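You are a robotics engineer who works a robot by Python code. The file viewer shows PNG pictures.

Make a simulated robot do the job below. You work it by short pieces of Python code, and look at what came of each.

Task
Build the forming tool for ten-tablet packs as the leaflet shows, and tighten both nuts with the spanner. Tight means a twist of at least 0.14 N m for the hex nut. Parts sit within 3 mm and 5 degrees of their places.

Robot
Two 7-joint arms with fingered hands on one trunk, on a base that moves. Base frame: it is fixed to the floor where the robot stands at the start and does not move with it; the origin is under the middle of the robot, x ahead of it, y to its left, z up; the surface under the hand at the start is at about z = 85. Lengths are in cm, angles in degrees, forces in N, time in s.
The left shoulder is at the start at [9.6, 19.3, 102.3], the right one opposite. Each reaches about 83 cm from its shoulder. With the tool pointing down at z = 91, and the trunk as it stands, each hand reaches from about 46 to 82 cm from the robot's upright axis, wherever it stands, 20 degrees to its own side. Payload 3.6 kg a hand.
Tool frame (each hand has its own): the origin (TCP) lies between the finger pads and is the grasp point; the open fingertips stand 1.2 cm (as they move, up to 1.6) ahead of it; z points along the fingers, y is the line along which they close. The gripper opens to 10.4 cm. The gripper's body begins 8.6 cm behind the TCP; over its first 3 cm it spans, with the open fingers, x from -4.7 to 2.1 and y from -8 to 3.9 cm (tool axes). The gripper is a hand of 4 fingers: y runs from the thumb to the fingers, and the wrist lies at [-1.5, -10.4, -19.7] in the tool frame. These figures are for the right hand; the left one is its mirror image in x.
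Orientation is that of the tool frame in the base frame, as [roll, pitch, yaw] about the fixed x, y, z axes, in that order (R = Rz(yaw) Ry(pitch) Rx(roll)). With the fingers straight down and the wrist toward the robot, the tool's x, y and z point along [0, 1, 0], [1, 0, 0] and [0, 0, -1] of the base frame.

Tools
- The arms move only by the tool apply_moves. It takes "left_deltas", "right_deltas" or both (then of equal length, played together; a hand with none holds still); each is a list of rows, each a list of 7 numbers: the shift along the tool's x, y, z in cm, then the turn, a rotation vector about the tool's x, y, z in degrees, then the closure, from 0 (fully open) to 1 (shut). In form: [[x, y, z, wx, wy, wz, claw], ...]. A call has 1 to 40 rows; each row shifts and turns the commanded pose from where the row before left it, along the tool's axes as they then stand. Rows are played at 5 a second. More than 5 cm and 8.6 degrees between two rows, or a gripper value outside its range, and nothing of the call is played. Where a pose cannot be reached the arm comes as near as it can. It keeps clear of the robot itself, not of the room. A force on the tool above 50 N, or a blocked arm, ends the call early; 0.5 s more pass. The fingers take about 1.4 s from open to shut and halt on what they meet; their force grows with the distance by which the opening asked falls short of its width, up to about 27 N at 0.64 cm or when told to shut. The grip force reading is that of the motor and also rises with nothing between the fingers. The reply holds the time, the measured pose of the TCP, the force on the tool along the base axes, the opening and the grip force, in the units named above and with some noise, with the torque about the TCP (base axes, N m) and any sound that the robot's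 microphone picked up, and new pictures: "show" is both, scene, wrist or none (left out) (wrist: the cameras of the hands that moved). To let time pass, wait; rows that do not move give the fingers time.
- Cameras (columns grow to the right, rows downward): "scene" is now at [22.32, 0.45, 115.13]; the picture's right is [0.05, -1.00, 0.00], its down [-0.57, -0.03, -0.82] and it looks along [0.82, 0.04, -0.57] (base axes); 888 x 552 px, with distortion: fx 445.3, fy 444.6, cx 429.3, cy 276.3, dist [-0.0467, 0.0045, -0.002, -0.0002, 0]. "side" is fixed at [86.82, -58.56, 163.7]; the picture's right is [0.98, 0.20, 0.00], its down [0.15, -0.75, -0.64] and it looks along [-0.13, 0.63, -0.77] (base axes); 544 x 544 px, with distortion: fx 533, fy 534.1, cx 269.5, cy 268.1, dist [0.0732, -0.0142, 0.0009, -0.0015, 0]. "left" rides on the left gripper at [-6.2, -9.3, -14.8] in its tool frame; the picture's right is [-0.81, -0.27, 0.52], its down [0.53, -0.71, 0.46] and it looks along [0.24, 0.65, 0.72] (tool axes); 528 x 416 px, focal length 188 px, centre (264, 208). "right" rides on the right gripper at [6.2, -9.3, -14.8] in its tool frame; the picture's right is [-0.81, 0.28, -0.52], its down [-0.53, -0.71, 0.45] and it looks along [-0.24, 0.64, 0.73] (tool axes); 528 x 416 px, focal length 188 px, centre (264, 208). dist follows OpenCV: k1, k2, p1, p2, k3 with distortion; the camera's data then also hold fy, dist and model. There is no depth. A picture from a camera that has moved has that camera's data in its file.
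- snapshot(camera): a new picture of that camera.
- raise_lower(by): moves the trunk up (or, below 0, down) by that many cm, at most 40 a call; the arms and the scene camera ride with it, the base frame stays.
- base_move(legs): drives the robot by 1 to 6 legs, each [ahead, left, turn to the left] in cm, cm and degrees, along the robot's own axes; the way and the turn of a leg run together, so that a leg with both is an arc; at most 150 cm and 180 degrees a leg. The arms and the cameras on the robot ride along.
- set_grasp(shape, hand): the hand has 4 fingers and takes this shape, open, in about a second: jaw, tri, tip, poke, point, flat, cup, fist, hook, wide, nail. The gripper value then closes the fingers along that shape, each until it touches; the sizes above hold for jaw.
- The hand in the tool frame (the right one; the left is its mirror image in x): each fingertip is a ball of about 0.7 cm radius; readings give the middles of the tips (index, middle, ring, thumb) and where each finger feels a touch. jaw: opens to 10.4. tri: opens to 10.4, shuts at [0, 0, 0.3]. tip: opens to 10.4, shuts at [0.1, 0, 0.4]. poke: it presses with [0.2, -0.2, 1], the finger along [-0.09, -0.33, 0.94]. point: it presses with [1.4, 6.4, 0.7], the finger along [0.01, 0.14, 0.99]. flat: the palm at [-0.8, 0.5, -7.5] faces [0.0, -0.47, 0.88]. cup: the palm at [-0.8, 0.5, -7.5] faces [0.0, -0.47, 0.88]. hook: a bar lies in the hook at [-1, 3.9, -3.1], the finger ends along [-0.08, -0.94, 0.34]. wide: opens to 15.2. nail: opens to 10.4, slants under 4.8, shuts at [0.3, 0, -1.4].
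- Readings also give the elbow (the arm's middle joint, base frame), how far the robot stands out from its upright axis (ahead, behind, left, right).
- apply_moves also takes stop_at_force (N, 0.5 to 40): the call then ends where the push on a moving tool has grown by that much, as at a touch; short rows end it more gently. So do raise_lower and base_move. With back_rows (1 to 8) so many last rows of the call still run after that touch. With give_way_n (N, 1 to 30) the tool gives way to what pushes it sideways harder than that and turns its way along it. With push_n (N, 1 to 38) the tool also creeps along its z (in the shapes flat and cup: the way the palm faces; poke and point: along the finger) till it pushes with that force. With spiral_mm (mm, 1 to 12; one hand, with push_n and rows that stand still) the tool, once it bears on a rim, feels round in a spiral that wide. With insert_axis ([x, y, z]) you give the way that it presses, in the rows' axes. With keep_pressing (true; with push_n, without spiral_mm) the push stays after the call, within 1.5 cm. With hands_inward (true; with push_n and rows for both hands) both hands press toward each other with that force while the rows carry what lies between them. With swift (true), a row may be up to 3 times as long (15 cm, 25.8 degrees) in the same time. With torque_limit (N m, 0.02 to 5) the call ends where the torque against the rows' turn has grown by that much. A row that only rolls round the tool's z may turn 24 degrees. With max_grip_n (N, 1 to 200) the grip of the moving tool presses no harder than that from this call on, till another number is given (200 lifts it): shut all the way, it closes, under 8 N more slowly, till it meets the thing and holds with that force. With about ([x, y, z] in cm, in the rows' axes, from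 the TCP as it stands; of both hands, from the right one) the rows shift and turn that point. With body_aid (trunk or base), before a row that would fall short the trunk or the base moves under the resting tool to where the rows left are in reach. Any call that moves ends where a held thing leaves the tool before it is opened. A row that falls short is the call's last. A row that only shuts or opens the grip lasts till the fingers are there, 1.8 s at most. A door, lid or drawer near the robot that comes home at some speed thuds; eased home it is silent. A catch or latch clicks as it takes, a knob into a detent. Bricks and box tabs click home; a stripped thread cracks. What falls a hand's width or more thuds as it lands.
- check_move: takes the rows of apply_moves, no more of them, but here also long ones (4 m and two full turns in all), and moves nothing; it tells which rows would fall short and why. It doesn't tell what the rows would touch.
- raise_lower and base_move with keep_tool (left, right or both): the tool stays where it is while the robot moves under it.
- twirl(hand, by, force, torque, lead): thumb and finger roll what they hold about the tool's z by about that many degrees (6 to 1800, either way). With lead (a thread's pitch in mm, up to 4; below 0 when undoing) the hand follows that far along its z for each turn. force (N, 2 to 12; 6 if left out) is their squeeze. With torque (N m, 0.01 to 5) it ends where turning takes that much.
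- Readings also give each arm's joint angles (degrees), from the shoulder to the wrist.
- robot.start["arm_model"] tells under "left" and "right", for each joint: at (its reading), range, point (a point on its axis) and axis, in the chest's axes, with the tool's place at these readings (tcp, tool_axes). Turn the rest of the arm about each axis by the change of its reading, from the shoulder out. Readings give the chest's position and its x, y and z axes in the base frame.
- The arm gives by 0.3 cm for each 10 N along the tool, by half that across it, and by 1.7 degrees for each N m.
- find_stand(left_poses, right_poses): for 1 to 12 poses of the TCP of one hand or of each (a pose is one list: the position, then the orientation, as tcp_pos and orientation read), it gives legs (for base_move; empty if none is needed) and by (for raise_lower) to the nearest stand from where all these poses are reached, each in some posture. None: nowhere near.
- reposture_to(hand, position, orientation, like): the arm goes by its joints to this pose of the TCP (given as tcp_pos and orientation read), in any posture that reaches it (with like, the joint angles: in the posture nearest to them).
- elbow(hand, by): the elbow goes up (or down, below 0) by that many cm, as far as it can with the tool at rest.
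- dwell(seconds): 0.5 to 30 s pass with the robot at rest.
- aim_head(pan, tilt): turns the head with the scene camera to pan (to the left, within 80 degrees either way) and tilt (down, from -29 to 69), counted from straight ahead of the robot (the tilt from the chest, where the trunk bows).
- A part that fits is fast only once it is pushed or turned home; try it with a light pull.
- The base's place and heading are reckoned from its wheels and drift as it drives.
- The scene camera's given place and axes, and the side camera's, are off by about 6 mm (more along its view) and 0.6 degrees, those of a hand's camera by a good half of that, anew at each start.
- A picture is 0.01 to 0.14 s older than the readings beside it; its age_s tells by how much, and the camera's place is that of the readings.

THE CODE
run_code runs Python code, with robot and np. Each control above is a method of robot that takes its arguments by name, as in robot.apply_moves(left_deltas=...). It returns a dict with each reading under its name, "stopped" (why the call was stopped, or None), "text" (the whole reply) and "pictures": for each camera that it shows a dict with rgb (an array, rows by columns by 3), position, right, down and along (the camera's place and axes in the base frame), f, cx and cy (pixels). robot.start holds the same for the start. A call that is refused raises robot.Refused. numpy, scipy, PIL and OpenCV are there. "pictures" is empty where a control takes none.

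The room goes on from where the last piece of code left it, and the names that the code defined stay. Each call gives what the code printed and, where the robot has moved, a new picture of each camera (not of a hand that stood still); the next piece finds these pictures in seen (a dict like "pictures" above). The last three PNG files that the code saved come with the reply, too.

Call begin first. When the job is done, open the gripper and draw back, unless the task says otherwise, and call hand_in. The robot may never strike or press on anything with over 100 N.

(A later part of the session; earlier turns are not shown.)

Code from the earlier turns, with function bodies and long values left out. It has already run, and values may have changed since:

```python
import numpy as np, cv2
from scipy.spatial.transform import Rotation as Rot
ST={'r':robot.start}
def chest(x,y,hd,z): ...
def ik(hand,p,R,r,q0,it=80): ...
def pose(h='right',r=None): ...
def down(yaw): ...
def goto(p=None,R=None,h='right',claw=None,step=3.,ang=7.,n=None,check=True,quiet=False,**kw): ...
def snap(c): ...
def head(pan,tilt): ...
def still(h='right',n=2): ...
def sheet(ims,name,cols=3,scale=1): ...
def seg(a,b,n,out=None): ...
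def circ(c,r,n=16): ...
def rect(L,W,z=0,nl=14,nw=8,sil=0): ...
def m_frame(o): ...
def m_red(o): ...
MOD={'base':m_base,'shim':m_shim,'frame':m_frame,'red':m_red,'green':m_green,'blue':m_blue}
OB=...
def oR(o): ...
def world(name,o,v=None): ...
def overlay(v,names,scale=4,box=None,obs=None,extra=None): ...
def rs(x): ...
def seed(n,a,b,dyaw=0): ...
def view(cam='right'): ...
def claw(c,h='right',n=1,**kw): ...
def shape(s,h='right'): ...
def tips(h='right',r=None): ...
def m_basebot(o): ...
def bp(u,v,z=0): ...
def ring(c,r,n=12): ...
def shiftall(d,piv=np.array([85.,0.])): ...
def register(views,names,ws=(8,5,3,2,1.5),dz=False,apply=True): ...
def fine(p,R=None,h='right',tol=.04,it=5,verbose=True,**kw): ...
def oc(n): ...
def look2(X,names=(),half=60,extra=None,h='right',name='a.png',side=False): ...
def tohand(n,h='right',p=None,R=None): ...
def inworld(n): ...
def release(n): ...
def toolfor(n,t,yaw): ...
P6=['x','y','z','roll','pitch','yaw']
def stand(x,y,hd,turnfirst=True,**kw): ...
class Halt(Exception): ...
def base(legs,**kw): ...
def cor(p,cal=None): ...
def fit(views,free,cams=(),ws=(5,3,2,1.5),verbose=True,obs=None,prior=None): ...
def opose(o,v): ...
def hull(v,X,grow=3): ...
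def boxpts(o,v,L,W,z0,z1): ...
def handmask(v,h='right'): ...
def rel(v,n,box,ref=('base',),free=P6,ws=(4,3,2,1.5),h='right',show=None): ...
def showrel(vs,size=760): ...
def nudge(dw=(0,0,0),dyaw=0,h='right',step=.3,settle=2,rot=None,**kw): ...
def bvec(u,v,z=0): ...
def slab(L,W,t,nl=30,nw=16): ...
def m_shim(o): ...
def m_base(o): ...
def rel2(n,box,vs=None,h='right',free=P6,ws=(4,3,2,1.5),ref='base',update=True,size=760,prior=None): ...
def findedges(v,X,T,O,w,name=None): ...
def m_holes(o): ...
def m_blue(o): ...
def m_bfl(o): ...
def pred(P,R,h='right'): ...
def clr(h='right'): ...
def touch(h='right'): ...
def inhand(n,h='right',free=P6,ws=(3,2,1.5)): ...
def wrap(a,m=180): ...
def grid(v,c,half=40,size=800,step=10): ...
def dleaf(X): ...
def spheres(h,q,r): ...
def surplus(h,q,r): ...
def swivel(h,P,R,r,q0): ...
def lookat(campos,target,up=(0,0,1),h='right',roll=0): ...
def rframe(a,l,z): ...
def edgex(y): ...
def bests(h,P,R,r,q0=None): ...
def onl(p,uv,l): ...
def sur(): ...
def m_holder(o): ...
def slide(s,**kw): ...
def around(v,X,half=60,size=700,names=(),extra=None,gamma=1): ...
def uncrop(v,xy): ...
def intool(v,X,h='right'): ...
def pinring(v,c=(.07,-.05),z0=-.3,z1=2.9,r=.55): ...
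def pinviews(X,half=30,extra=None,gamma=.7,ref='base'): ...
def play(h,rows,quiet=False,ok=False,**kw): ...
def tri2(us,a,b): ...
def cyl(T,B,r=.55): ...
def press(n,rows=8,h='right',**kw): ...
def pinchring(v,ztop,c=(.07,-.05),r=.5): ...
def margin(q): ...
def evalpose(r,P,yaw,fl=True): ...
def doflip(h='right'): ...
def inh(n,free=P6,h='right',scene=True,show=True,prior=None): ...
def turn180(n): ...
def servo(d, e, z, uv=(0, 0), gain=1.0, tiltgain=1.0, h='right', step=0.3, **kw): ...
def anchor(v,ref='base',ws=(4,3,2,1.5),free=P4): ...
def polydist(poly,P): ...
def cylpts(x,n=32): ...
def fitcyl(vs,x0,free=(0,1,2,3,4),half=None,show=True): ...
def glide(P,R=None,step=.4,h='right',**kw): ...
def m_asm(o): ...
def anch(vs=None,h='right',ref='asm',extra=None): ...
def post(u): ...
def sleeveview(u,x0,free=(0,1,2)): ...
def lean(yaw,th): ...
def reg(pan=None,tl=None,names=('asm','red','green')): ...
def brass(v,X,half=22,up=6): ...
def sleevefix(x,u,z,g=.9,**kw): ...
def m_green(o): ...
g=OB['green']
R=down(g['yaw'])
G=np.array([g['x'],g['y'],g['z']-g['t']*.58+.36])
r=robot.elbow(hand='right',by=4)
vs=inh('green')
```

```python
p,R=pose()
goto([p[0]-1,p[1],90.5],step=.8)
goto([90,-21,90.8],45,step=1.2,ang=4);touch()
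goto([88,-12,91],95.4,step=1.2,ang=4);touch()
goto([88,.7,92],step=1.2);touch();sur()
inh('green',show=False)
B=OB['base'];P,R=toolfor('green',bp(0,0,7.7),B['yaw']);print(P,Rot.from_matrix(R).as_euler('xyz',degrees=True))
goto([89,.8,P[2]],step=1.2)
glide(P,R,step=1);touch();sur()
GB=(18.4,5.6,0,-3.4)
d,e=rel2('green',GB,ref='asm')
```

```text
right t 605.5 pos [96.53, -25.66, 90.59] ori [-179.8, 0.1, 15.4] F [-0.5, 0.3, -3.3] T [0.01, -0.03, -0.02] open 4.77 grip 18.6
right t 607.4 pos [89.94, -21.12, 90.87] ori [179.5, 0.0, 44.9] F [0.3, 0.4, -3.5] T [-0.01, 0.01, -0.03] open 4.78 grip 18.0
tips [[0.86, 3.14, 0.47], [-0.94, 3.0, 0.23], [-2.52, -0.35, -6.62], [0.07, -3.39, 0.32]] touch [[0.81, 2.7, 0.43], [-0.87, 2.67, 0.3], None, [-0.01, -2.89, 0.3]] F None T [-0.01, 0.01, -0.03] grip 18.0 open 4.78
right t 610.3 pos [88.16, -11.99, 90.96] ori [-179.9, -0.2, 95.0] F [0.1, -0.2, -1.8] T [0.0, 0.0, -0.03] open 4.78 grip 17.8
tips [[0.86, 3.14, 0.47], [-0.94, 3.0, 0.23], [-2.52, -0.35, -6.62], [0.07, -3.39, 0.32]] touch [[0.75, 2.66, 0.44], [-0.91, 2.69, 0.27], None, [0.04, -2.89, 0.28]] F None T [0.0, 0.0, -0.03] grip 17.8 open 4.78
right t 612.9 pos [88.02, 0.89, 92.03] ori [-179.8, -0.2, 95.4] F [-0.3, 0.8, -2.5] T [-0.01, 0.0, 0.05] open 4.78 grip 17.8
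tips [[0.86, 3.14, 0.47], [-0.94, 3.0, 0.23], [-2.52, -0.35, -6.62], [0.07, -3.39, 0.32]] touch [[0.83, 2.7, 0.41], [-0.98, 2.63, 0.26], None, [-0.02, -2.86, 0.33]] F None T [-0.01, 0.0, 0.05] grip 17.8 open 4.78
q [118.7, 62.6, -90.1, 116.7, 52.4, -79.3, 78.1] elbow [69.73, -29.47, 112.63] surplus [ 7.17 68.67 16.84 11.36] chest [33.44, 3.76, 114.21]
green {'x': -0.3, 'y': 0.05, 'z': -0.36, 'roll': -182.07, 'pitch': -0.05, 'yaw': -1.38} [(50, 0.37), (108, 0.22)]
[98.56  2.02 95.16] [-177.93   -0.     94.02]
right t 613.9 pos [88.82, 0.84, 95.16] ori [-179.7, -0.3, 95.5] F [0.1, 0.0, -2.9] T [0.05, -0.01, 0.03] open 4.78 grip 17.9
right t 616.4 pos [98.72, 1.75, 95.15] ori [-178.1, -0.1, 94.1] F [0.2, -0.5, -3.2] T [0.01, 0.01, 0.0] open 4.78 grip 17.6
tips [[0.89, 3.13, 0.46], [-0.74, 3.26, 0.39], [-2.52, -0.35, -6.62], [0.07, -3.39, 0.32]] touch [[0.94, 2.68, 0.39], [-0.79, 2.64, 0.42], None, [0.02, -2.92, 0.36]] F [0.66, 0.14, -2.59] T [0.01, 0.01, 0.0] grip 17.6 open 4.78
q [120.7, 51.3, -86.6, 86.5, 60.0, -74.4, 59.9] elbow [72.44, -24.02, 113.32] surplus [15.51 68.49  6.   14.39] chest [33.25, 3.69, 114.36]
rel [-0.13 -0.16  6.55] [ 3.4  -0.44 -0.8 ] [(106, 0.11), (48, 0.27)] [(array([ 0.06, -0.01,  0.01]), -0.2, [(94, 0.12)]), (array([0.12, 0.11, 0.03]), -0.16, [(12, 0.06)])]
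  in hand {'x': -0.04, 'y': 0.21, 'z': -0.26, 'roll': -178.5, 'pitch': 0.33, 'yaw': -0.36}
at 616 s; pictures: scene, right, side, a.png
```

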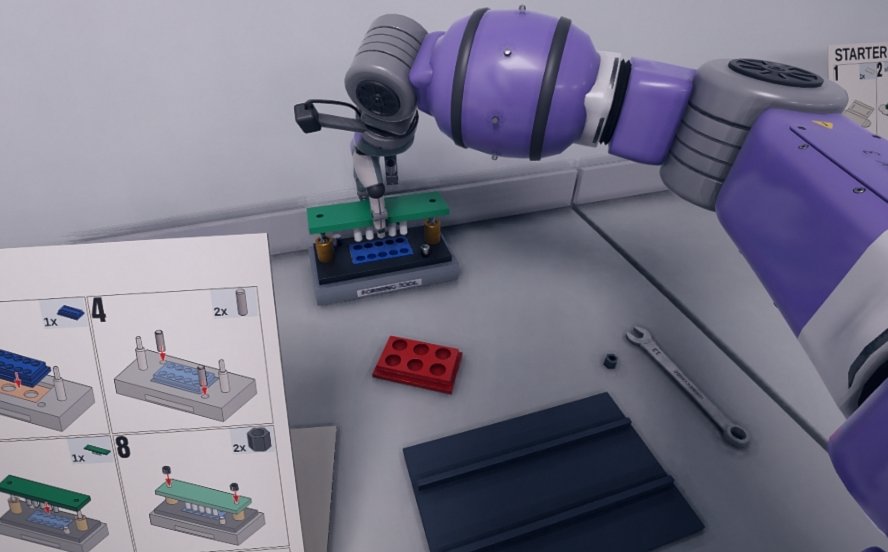

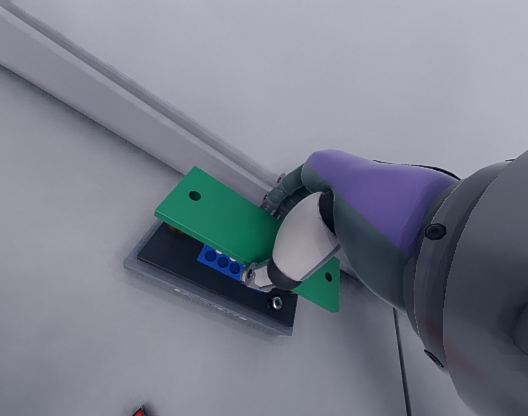

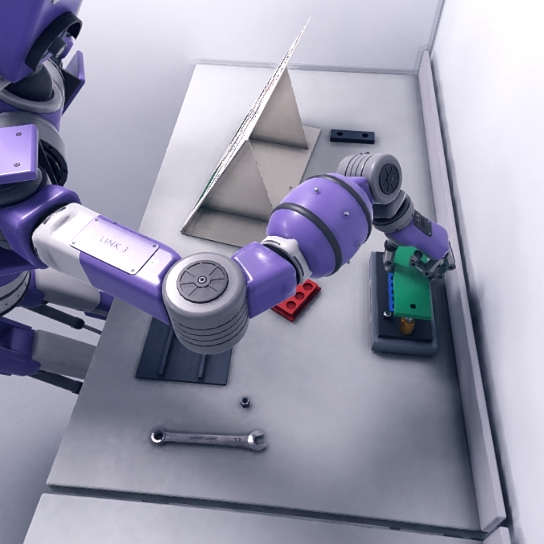

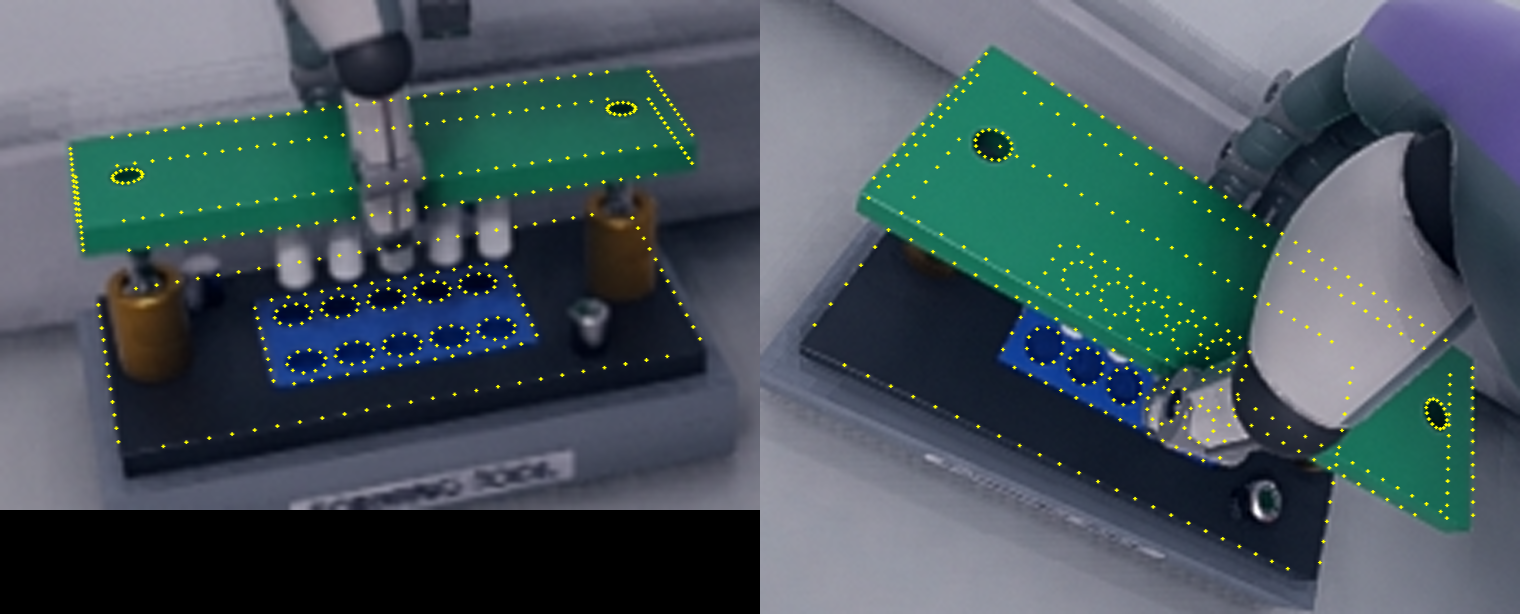

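```python
def relg(n='green',h='right',free=P6,prior=dict(roll=.6,pitch=.1),size=760):
    vs=[view('scene'),view(h)];us=[]
    for v in vs:
        v['mask']=handmask(v,h)
        m=hull(v,boxpts(OB[n],v,18.4,5.6,0,-1),3)|hull(v,boxpts(OB[n],v,7.4,3.9,0,-3.5),2)
        for u in (7.6,-7.6):
            m=m|hull(v,cylpts(list(bp(u,0,1))+[1.1,2.9,0,0]),2)
        v['masks']={'asm':m};us.append(anchor(v,'asm'))
    for u in us: u['tool']=us[-1]['tool']
    t,R=opose(OB[n],us[-1]);e=Rot.from_matrix(R).as_euler('xyz',degrees=True)
    o=dict(OB[n]);o.pop('held',None);o.update(x=t[0],y=t[1],z=t[2],roll=e[0],pitch=e[1],yaw=e[2]);ob={n:o,'asm':OB['asm']}
    q=fit(us,{n:free},ws=(4,3,2,1.5),obs=ob,verbose=False,prior=prior)
    t,R=opose(o,None);tb,Rb=opose(OB['base'],None);d=Rb.T@(t-tb);e=Rot.from_matrix(Rb.T@R).as_euler('xyz',degrees=True)
    print('rel',d,e,q,[u['moved'] for u in us])
    for s in (7.6,-7.6): print('   hole',s,Rb.T@(t+R@[s,0,-.9]-bp(s,0,5.85)))
    hh=OB[n].get('held');OB[n].pop('held',None);OB[n].update(o)
    if hh: tohand(n,hh,*us[-1]['tool'][hh]);print('  in hand',{k:round(OB[n][k],2) for k in P6})
    ex=np.vstack([ring(bp(s,0,5.85),.4) for s in (7.6,-7.6)])
    sheet([overlay(u,[n,'asm'],size,obs=ob,extra=ex) for u in us],'a.png',2);ST['us']=us
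    return d,e
d,e=relg()
servo(d,[e[0]*.6,e[1],e[2]],7.15,step=.15,stop_at_force=2)
d,e=relg();touch()
```

```text
rel [-0.13 -0.22  7.52] [ 3.38 -0.35 -0.89] [(106, 0.11), (50, 0.16)] [(array([ 0.06, -0.02,  0.01]), -0.38, [(149, 0.13)]), (array([0.12, 0.14, 0.  ]), 0.09, [(37, 0.13)])]
   hole 7.6 [-0.13 -0.28  0.82]
   hole -7.6 [-0.12 -0.05  0.72]
  in hand {'x': -0.02, 'y': 0.27, 'z': -0.2, 'roll': -178.52, 'pitch': 0.24, 'yaw': -0.52}
right t 617.8 pos [98.49, 1.93, 94.69] ori [-179.9, 0.6, 94.5] F [0.4, -0.2, -2.5] T [0.02, 0.01, 0.02] open 4.78 grip 18.5
rel [-0.09  0.03  7.17] [ 1.65  0.6  -1.58] [(105, 0.12), (47, 0.16)] [(array([ 0.07, -0.01,  0.01]), -0.24, [(112, 0.14)]), (array([-0.1 ,  0.09,  0.01]), -0.09, [(35, 0.15)])]
   hole 7.6 [-0.1  -0.15  0.34]
   hole -7.6 [-0.09  0.27  0.5 ]
  in hand {'x': -0.21, 'y': 0.01, 'z': -0.31, 'roll': -178.44, 'pitch': 0.0, 'yaw': 0.77}
tips [[0.81, 3.08, 0.42], [-0.9, 3.12, 0.44], [-2.52, -0.35, -6.62], [0.1, -3.38, 0.37]] touch [[0.95, 2.69, 0.42], [-0.9, 2.65, 0.38], None, [0.15, -2.87, 0.29]] F [0.25, -0.21, -2.78] T [0.02, 0.01, 0.02] grip 18.5 open 4.78
at 618 s; pictures: scene, right, side, a.png
```

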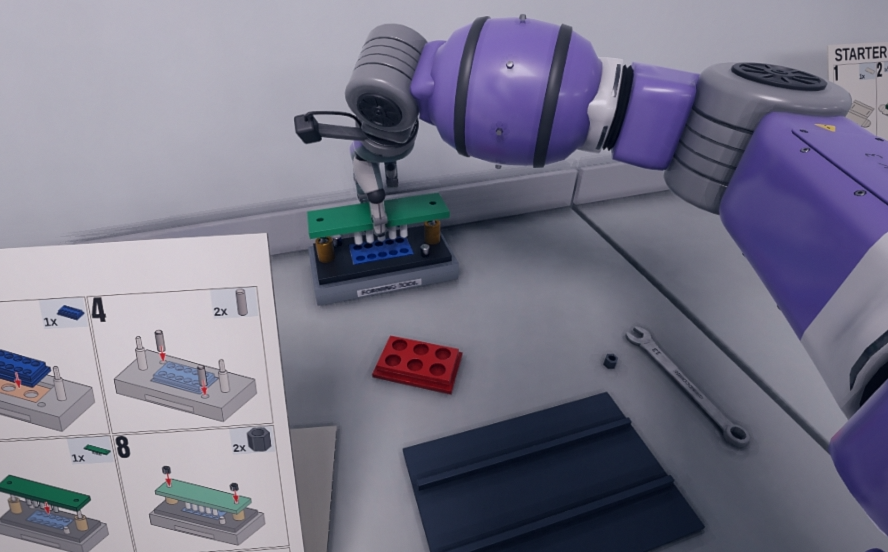

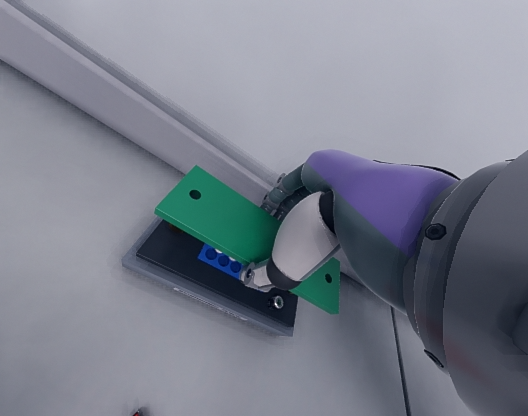

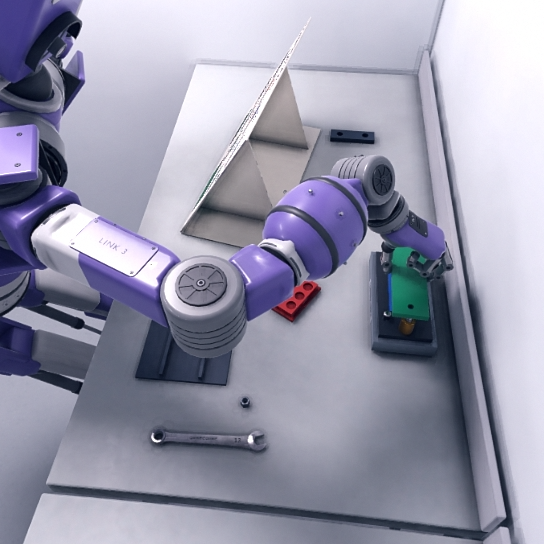

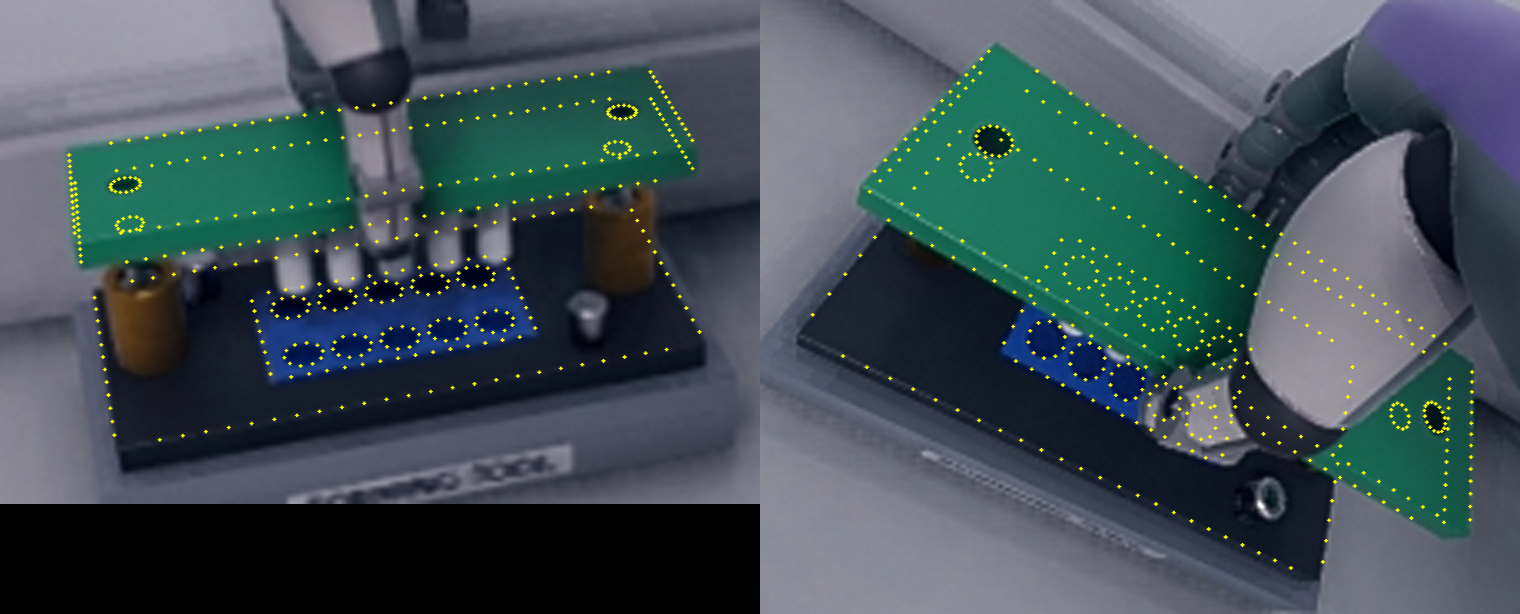

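```python
servo(d,[e[0]*.5,e[1],e[2]*.8],6.95,step=.1,stop_at_force=2,ok=True)
d,e=relg();touch()
```

```text
right t 619.0 pos [98.58, 2.09, 94.45] ori [179.2, -0.2, 96.0] F [0.3, -0.4, -2.8] T [0.03, -0.03, 0.0] open 4.73 grip 18.3
rel [ 0.02 -0.01  6.96] [ 0.31 -0.04  0.36] [(104, 0.14), (48, 0.14)] [(array([0.06, 0.01, 0.  ]), -0.32, [(100, 0.12)]), (array([-0.11, -0.06, -0.05]), 0.15, [(35, 0.13)])]
   hole 7.6 [0.02 0.04 0.22]
   hole -7.6 [ 0.02 -0.06  0.21]
  in hand {'x': -0.4, 'y': -0.08, 'z': -0.28, 'roll': -178.89, 'pitch': -0.17, 'yaw': 0.09}
tips [[0.81, 3.08, 0.42], [-0.9, 3.12, 0.44], [-2.52, -0.35, -6.62], [-0.06, -3.39, 0.26]] touch [[0.93, 2.81, 0.43], [-0.82, 2.68, 0.33], None, [-0.02, -2.88, 0.25]] F [0.22, 0.13, -2.64] T [0.03, -0.03, 0.0] grip 18.3 open 4.73
at 619 s; pictures: scene, side, a.png
```

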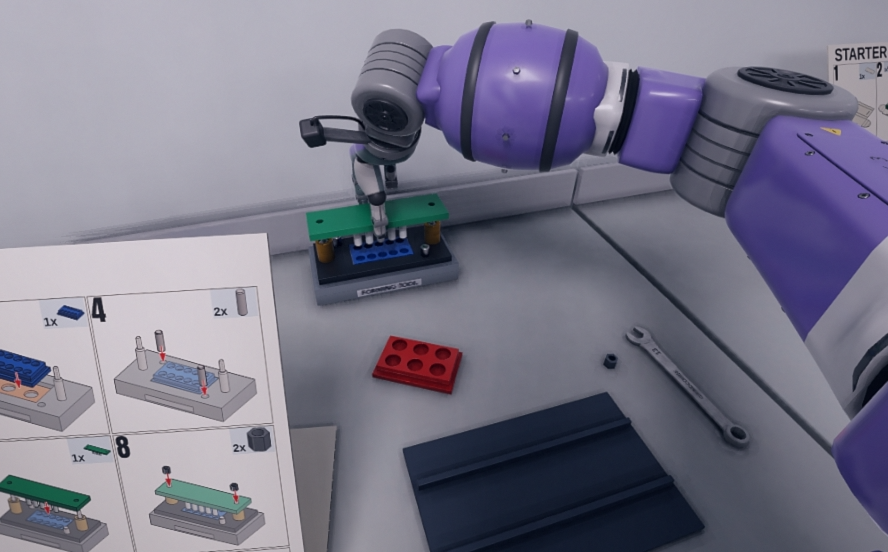

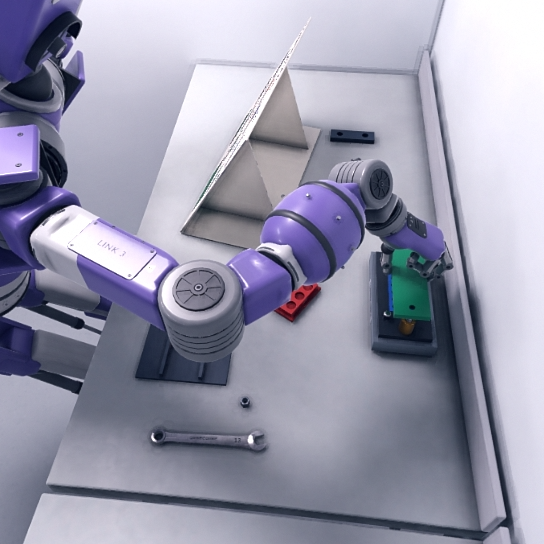

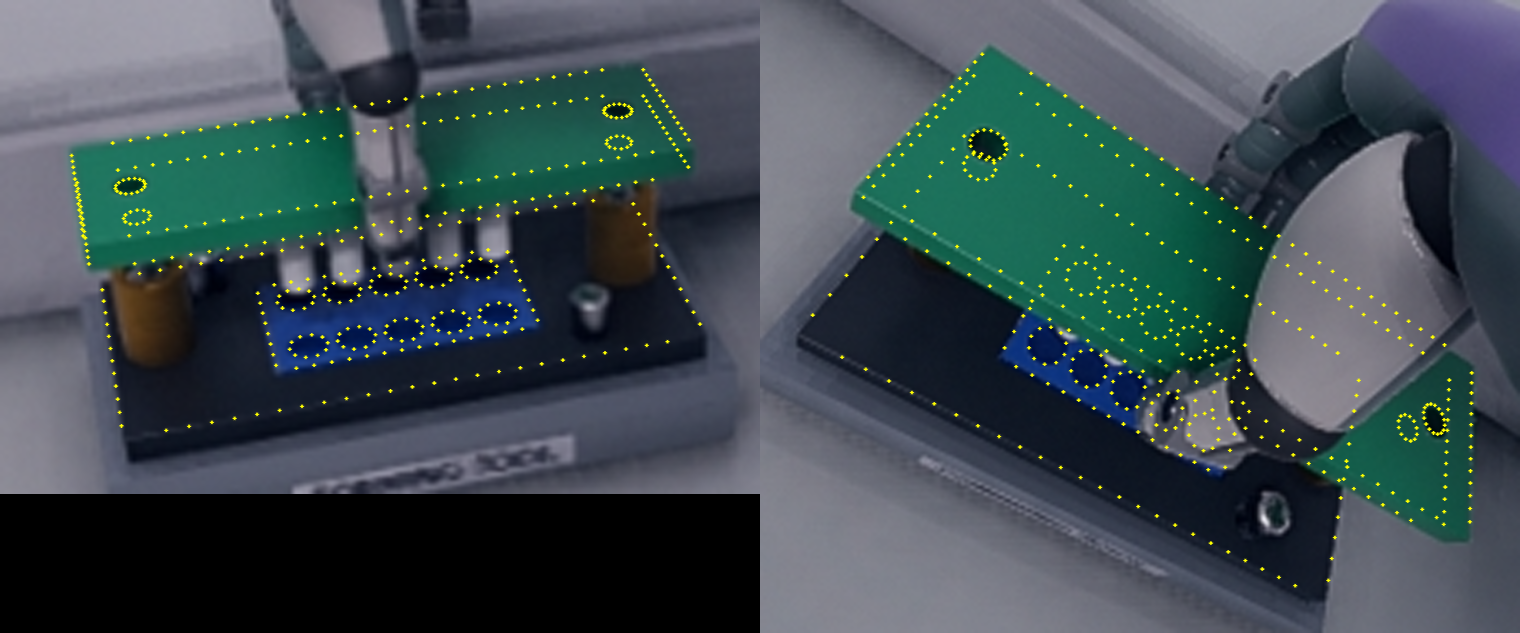

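```python
r=nudge([0,0,-1.1],step=.12,stop_at_force=2.2,ok=True)
d,e=relg();touch()
```

```text
STOPPED: stopped in row 4 (right hand): the force on the tool changed by as much as was asked; the commanded pose now lies on the row's line, as far along as the tool got
right t 620.3 pos [98.51, 2.13, 94.37] ori [179.2, -0.2, 96.0] F [-0.1, 0.5, -2.5] T [0.04, 0.03, 0.02] open 4.71 grip 18.4
rel [-0.01 -0.03  6.81] [ 0.6  -0.5   1.01] [(103, 0.12), (48, 0.19)] [(array([ 0.06, -0.  , -0.  ]), -0.26, [(92, 0.11)]), (array([ 0.02, -0.09,  0.05]), 0.07, [(27, 0.12)])]
   hole 7.6 [-0.    0.11  0.12]
   hole -7.6 [ 0.   -0.15 -0.01]
  in hand {'x': -0.52, 'y': 0.14, 'z': -0.3, 'roll': -178.6, 'pitch': 0.31, 'yaw': -0.48}
tips [[0.89, 3.08, 0.4], [-0.95, 3.19, 0.37], [-2.52, -0.35, -6.62], [-0.13, -3.46, 0.3]] touch [[0.82, 2.68, 0.39], [-0.95, 2.6, 0.43], None, [-0.1, -2.86, 0.29]] F None T [0.04, 0.03, 0.02] grip 18.4 open 4.71
at 620 s; pictures: scene, side, a.png
```

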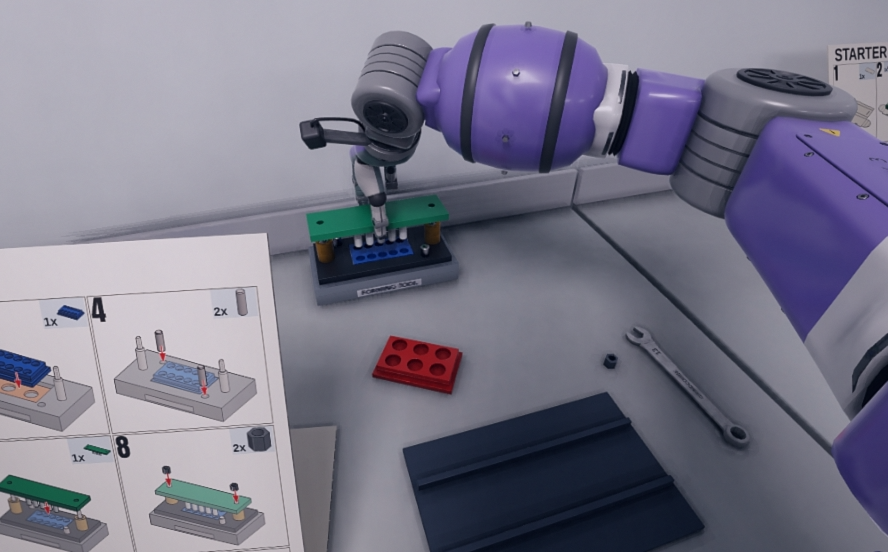

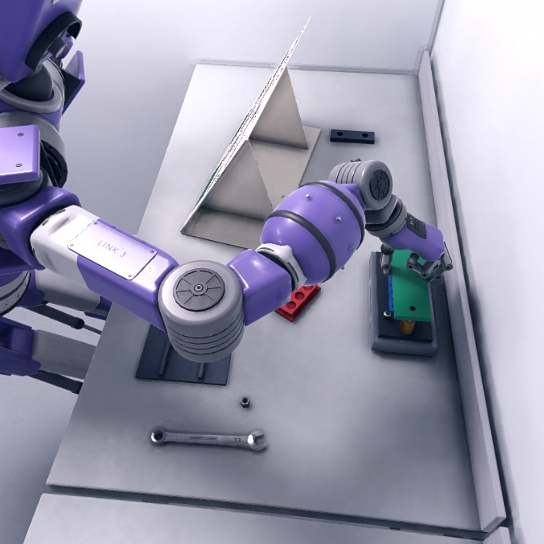

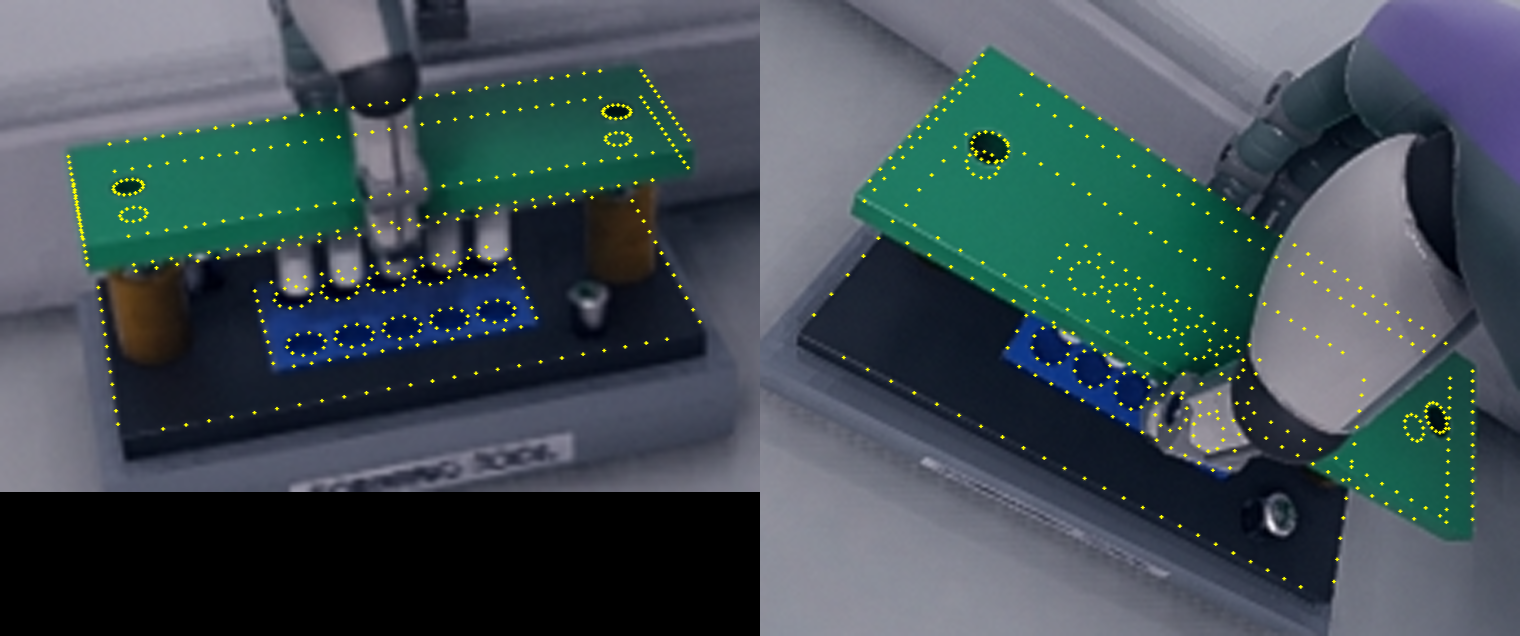

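```python
nudge([0,0,0],dyaw=-.9,settle=1)
r=nudge([0,0,-.9],step=.1,stop_at_force=3.5,ok=True)
d,e=relg();touch()
```

```text
right t 620.9 pos [98.54, 2.1, 94.37] ori [179.3, -0.2, 95.1] F [-0.5, 0.4, -3.3] T [0.0, 0.0, -0.02] open 4.73 grip 18.3
right t 623.6 pos [98.65, 2.06, 93.46] ori [179.3, -0.2, 95.1] F [0.0, -0.2, -2.9] T [0.03, -0.01, -0.01] open 4.71 grip 18.6
rel [-0.02  0.1   5.94] [-1.43 -0.78  0.32] [(105, 0.22), (43, 0.19)] [(array([ 0.04, -0.  ,  0.01]), -0.27, [(90, 0.17)]), (array([ 0.13,  0.02, -0.15]), -0.29, [(24, 0.13)])]
   hole 7.6 [-0.01  0.12 -0.7 ]
   hole -7.6 [-0.01  0.04 -0.91]
  in hand {'x': -0.35, 'y': 0.0, 'z': -0.15, 'roll': 179.27, 'pitch': 0.58, 'yaw': -0.33}
tips [[0.8, 3.14, 0.37], [-0.95, 3.19, 0.37], [-2.52, -0.35, -6.62], [0.03, -3.4, 0.24]] touch [[0.71, 2.74, 0.4], [-0.84, 2.6, 0.42], None, [-0.07, -2.92, 0.27]] F [-0.05, -0.19, -2.76] T [0.03, -0.01, -0.01] grip 18.6 open 4.71
at 624 s; pictures: scene, right, side, a.png
```

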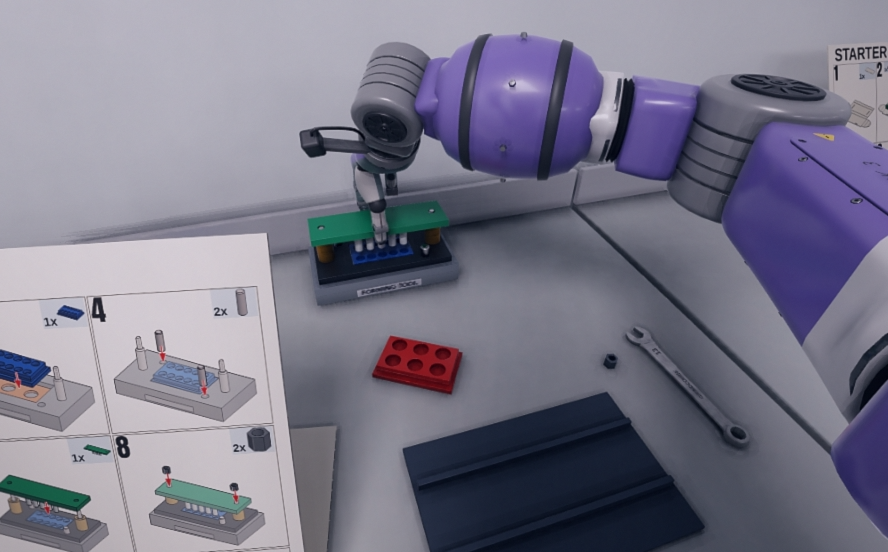

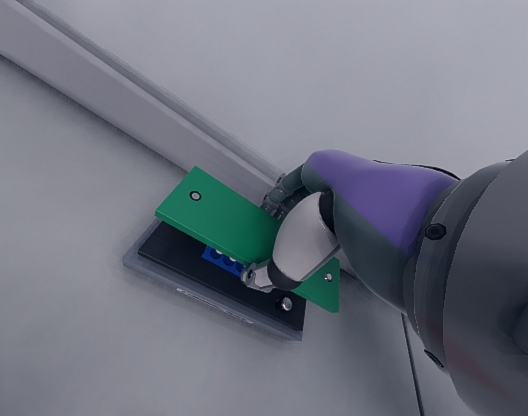

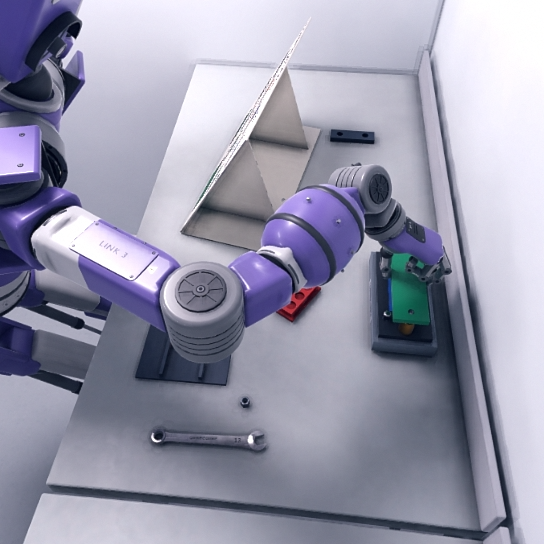

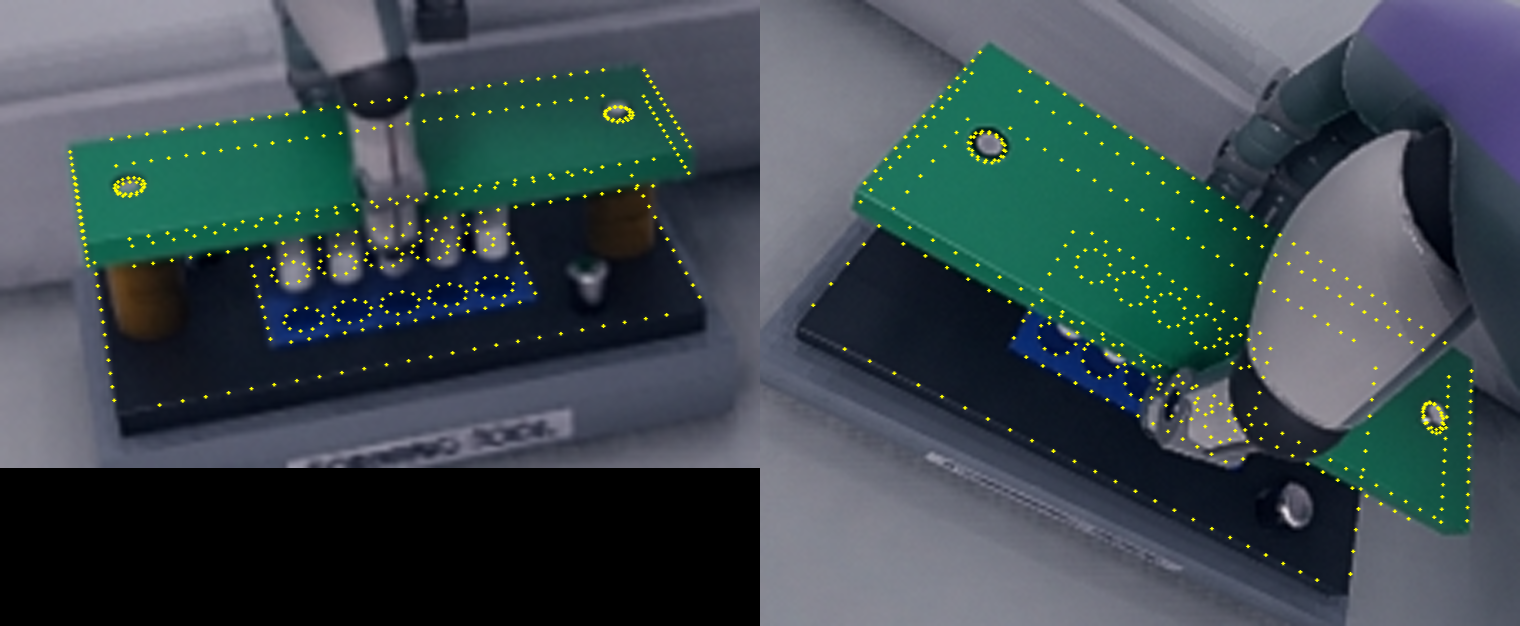

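```python
r=nudge([0,0,-1.7],step=.12,stop_at_force=4,ok=True)
d,e=relg();touch()
if d[2]<5.0:
    claw(.33,n=3);touch()
    nudge([0,0,5],step=.8,stop_at_force=3)
    release('green');OB['green'].update(x=B['x'],y=B['y'],z=B['z']+4.75,yaw=B['yaw'])
    goto([93,-5,101],110,step=2.5)
    d,e=relg()
```

```text
STOPPED: stopped in row 13 (right hand): the force on the tool changed by as much as was asked; the commanded pose now lies on the row's line, as far along as the tool got
right t 626.8 pos [98.73, 2.1, 92.49] ori [179.3, -0.2, 95.3] F [0.6, 0.1, -0.5] T [0.04, 0.08, 0.03] open 4.72 grip 17.9
rel [0.04 0.14 4.95] [-1.65 -0.22  0.27] [(88, 0.19), (40, 0.11)] [(array([-0.02,  0.  , -0.  ]), 0.0, [(34, 0.1)]), (array([-0.04, -0.09, -0.06]), -0.03, [(12, 0.07)])]
   hole 7.6 [ 0.04  0.15 -1.77]
   hole -7.6 [ 0.04  0.08 -1.83]
  in hand {'x': -0.42, 'y': -0.31, 'z': -0.22, 'roll': 179.06, 'pitch': 0.02, 'yaw': -0.34}
tips [[0.94, 3.08, 0.38], [-0.87, 3.07, 0.41], [-2.52, -0.35, -6.62], [0.03, -3.4, 0.24]] touch [[0.79, 2.6, 0.39], [-0.87, 2.66, 0.44], None, [-0.06, -2.89, 0.34]] F None T [0.04, 0.08, 0.03] grip 17.9 open 4.72
right t 628.4 pos [98.73, 2.1, 92.48] ori [179.2, -0.2, 95.1] F [0.3, -0.1, -0.6] T [0.02, 0.02, -0.01] open 7.03 grip 0.1
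tips [[0.88, 4.12, 0.41], [-0.89, 4.29, 0.34], [-2.56, -0.74, -5.59], [-0.04, -4.31, 0.25]] touch None F [-0.04, -0.14, -0.12] T [0.02, 0.02, -0.01] grip 0.1 open 7.03
right t 630.9 pos [98.62, 1.99, 97.51] ori [179.2, -0.2, 95.1] F [0.0, -0.5, -0.2] T [0.0, -0.05, 0.02] open 7.03 grip 0.2
right t 632.2 pos [92.93, -4.83, 101.0] ori [-180.0, 0.2, 110.1] F [-0.1, -0.9, 0.5] T [0.02, -0.03, 0.01] open 7.04 grip 0.1
rel [0.03 0.14 4.94] [-1.52 -0.29  0.42] [(104, 0.14), (97, 0.15)] [(array([-0.01,  0.04,  0.  ]), 0.17, [(31, 0.1)]), (array([-0.05, -0.06, -0.06]), -0.32, [(22, 0.09)])]
   hole 7.6 [ 0.03  0.17 -1.77]
   hole -7.6 [ 0.03  0.06 -1.85]
at 632 s; pictures: scene, right, side, a.png
```

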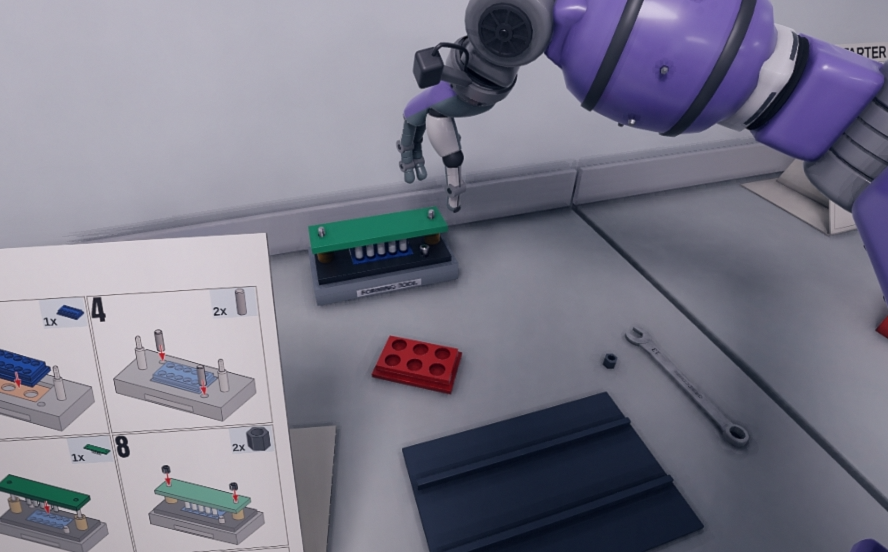

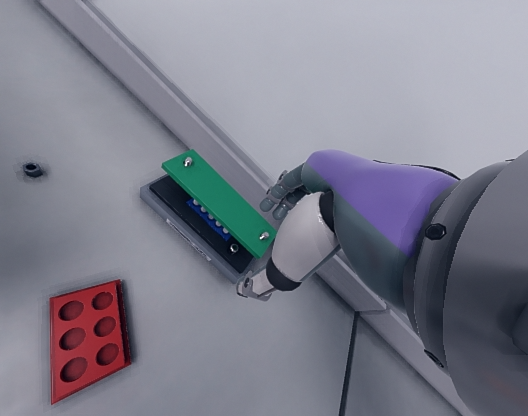

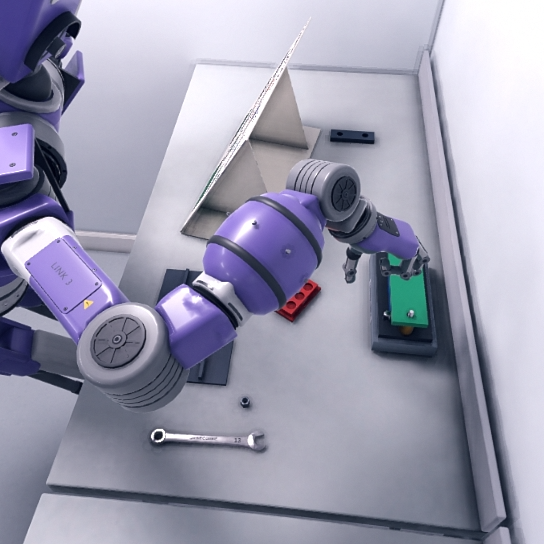

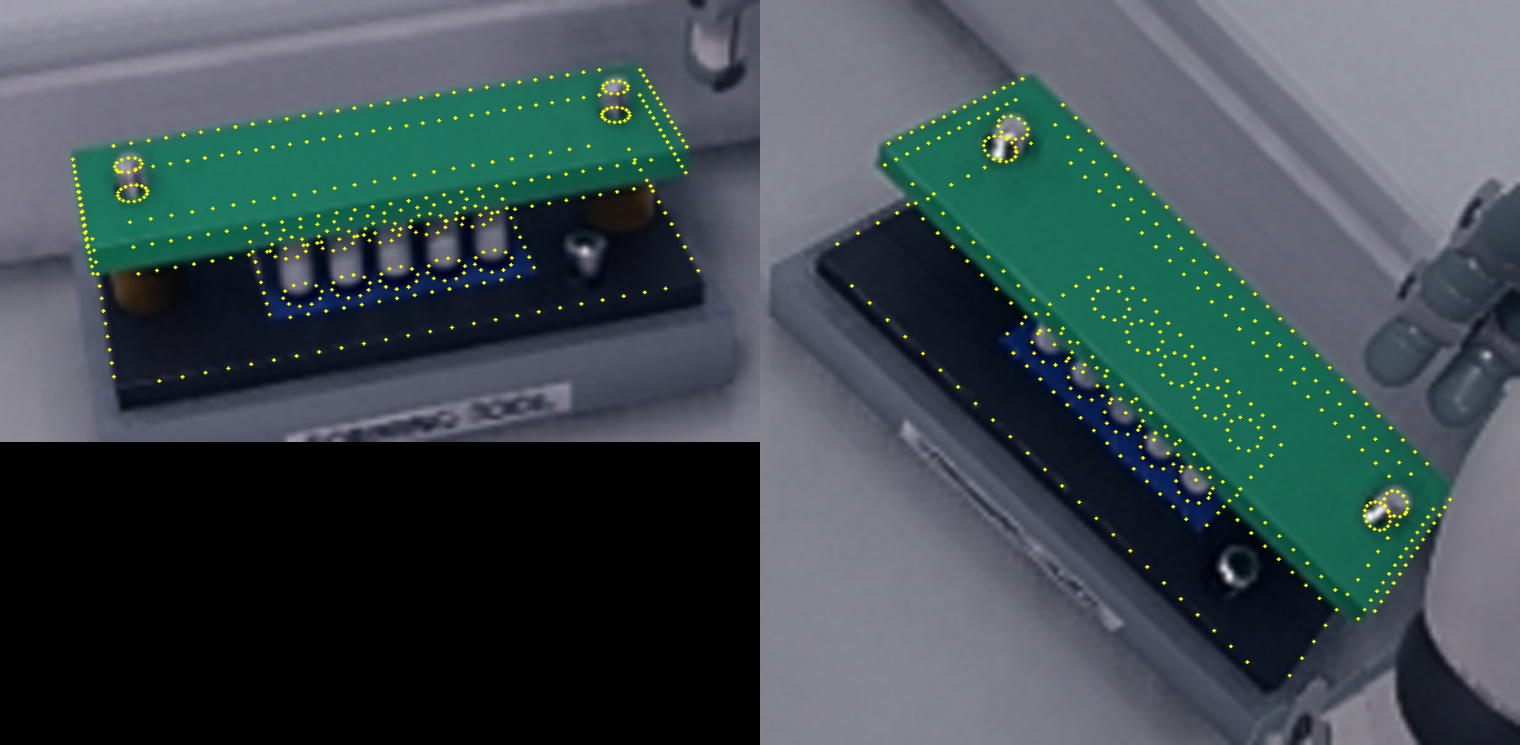

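```python
OB['green'].update(x=B['x'],y=B['y'],z=B['z']+4.85,yaw=B['yaw'],roll=0,pitch=0)
goto([90,4,101],150,step=2.5)
shape('nail');claw(.77,n=3);touch()
N2=np.array([84.7,20,85.])
pred(N2+[2,0,8],165);pred(N2+[0,0,1],165);pred(N2+[0,0,1],190)
v=view('scene');p,R=pose();tp=np.array(ST['r']['right_fingertips'])@R.T+p
sheet([around(v,p,50,760,gamma=.8,extra=np.vstack([tp,p])),around(view(),p,60,760,gamma=.8,extra=np.vstack([tp,p]))],'a.png',2)
```

```text
right t 633.9 pos [90.16, 3.83, 101.0] ori [180.0, 0.1, 150.0] F [-0.7, -0.1, 0.6] T [0.0, 0.01, 0.04] open 7.04 grip 0.1
right t 637.2 pos [90.17, 3.85, 100.99] ori [180.0, 0.0, 149.8] F [0.2, 0.6, -0.1] T [0.06, 0.01, 0.0] open 2.49 grip 0.1
tips [[0.3, 1.93, -1.36], [-0.93, -0.41, -4.7], [-2.56, -0.74, -5.59], [0.31, -1.97, -1.51]] touch None F [-0.01, -0.09, -0.03] T [0.06, 0.01, 0.0] grip 0.1 open 2.49
pred [86.7 20.  93. ] 0 [115.  38. -82.  86.  87. -57.  -3.] elbow [ 74. -17. 111.] [25.4 14.4 15.7 16.8]
pred [84.7 20.  86. ] 0 [109.  39. -87.  89.  80. -49.   1.] elbow [ 74. -18. 108.] [25.8 14.2 15.2 17.8]
pred [84.7 20.  86. ] 0 [107.  34. -81.  76. 102. -58. -41.] elbow [ 74. -15. 107.] [24.  16.7 19.3 20.5]
at 637 s; pictures: scene, right, side, a.png
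```

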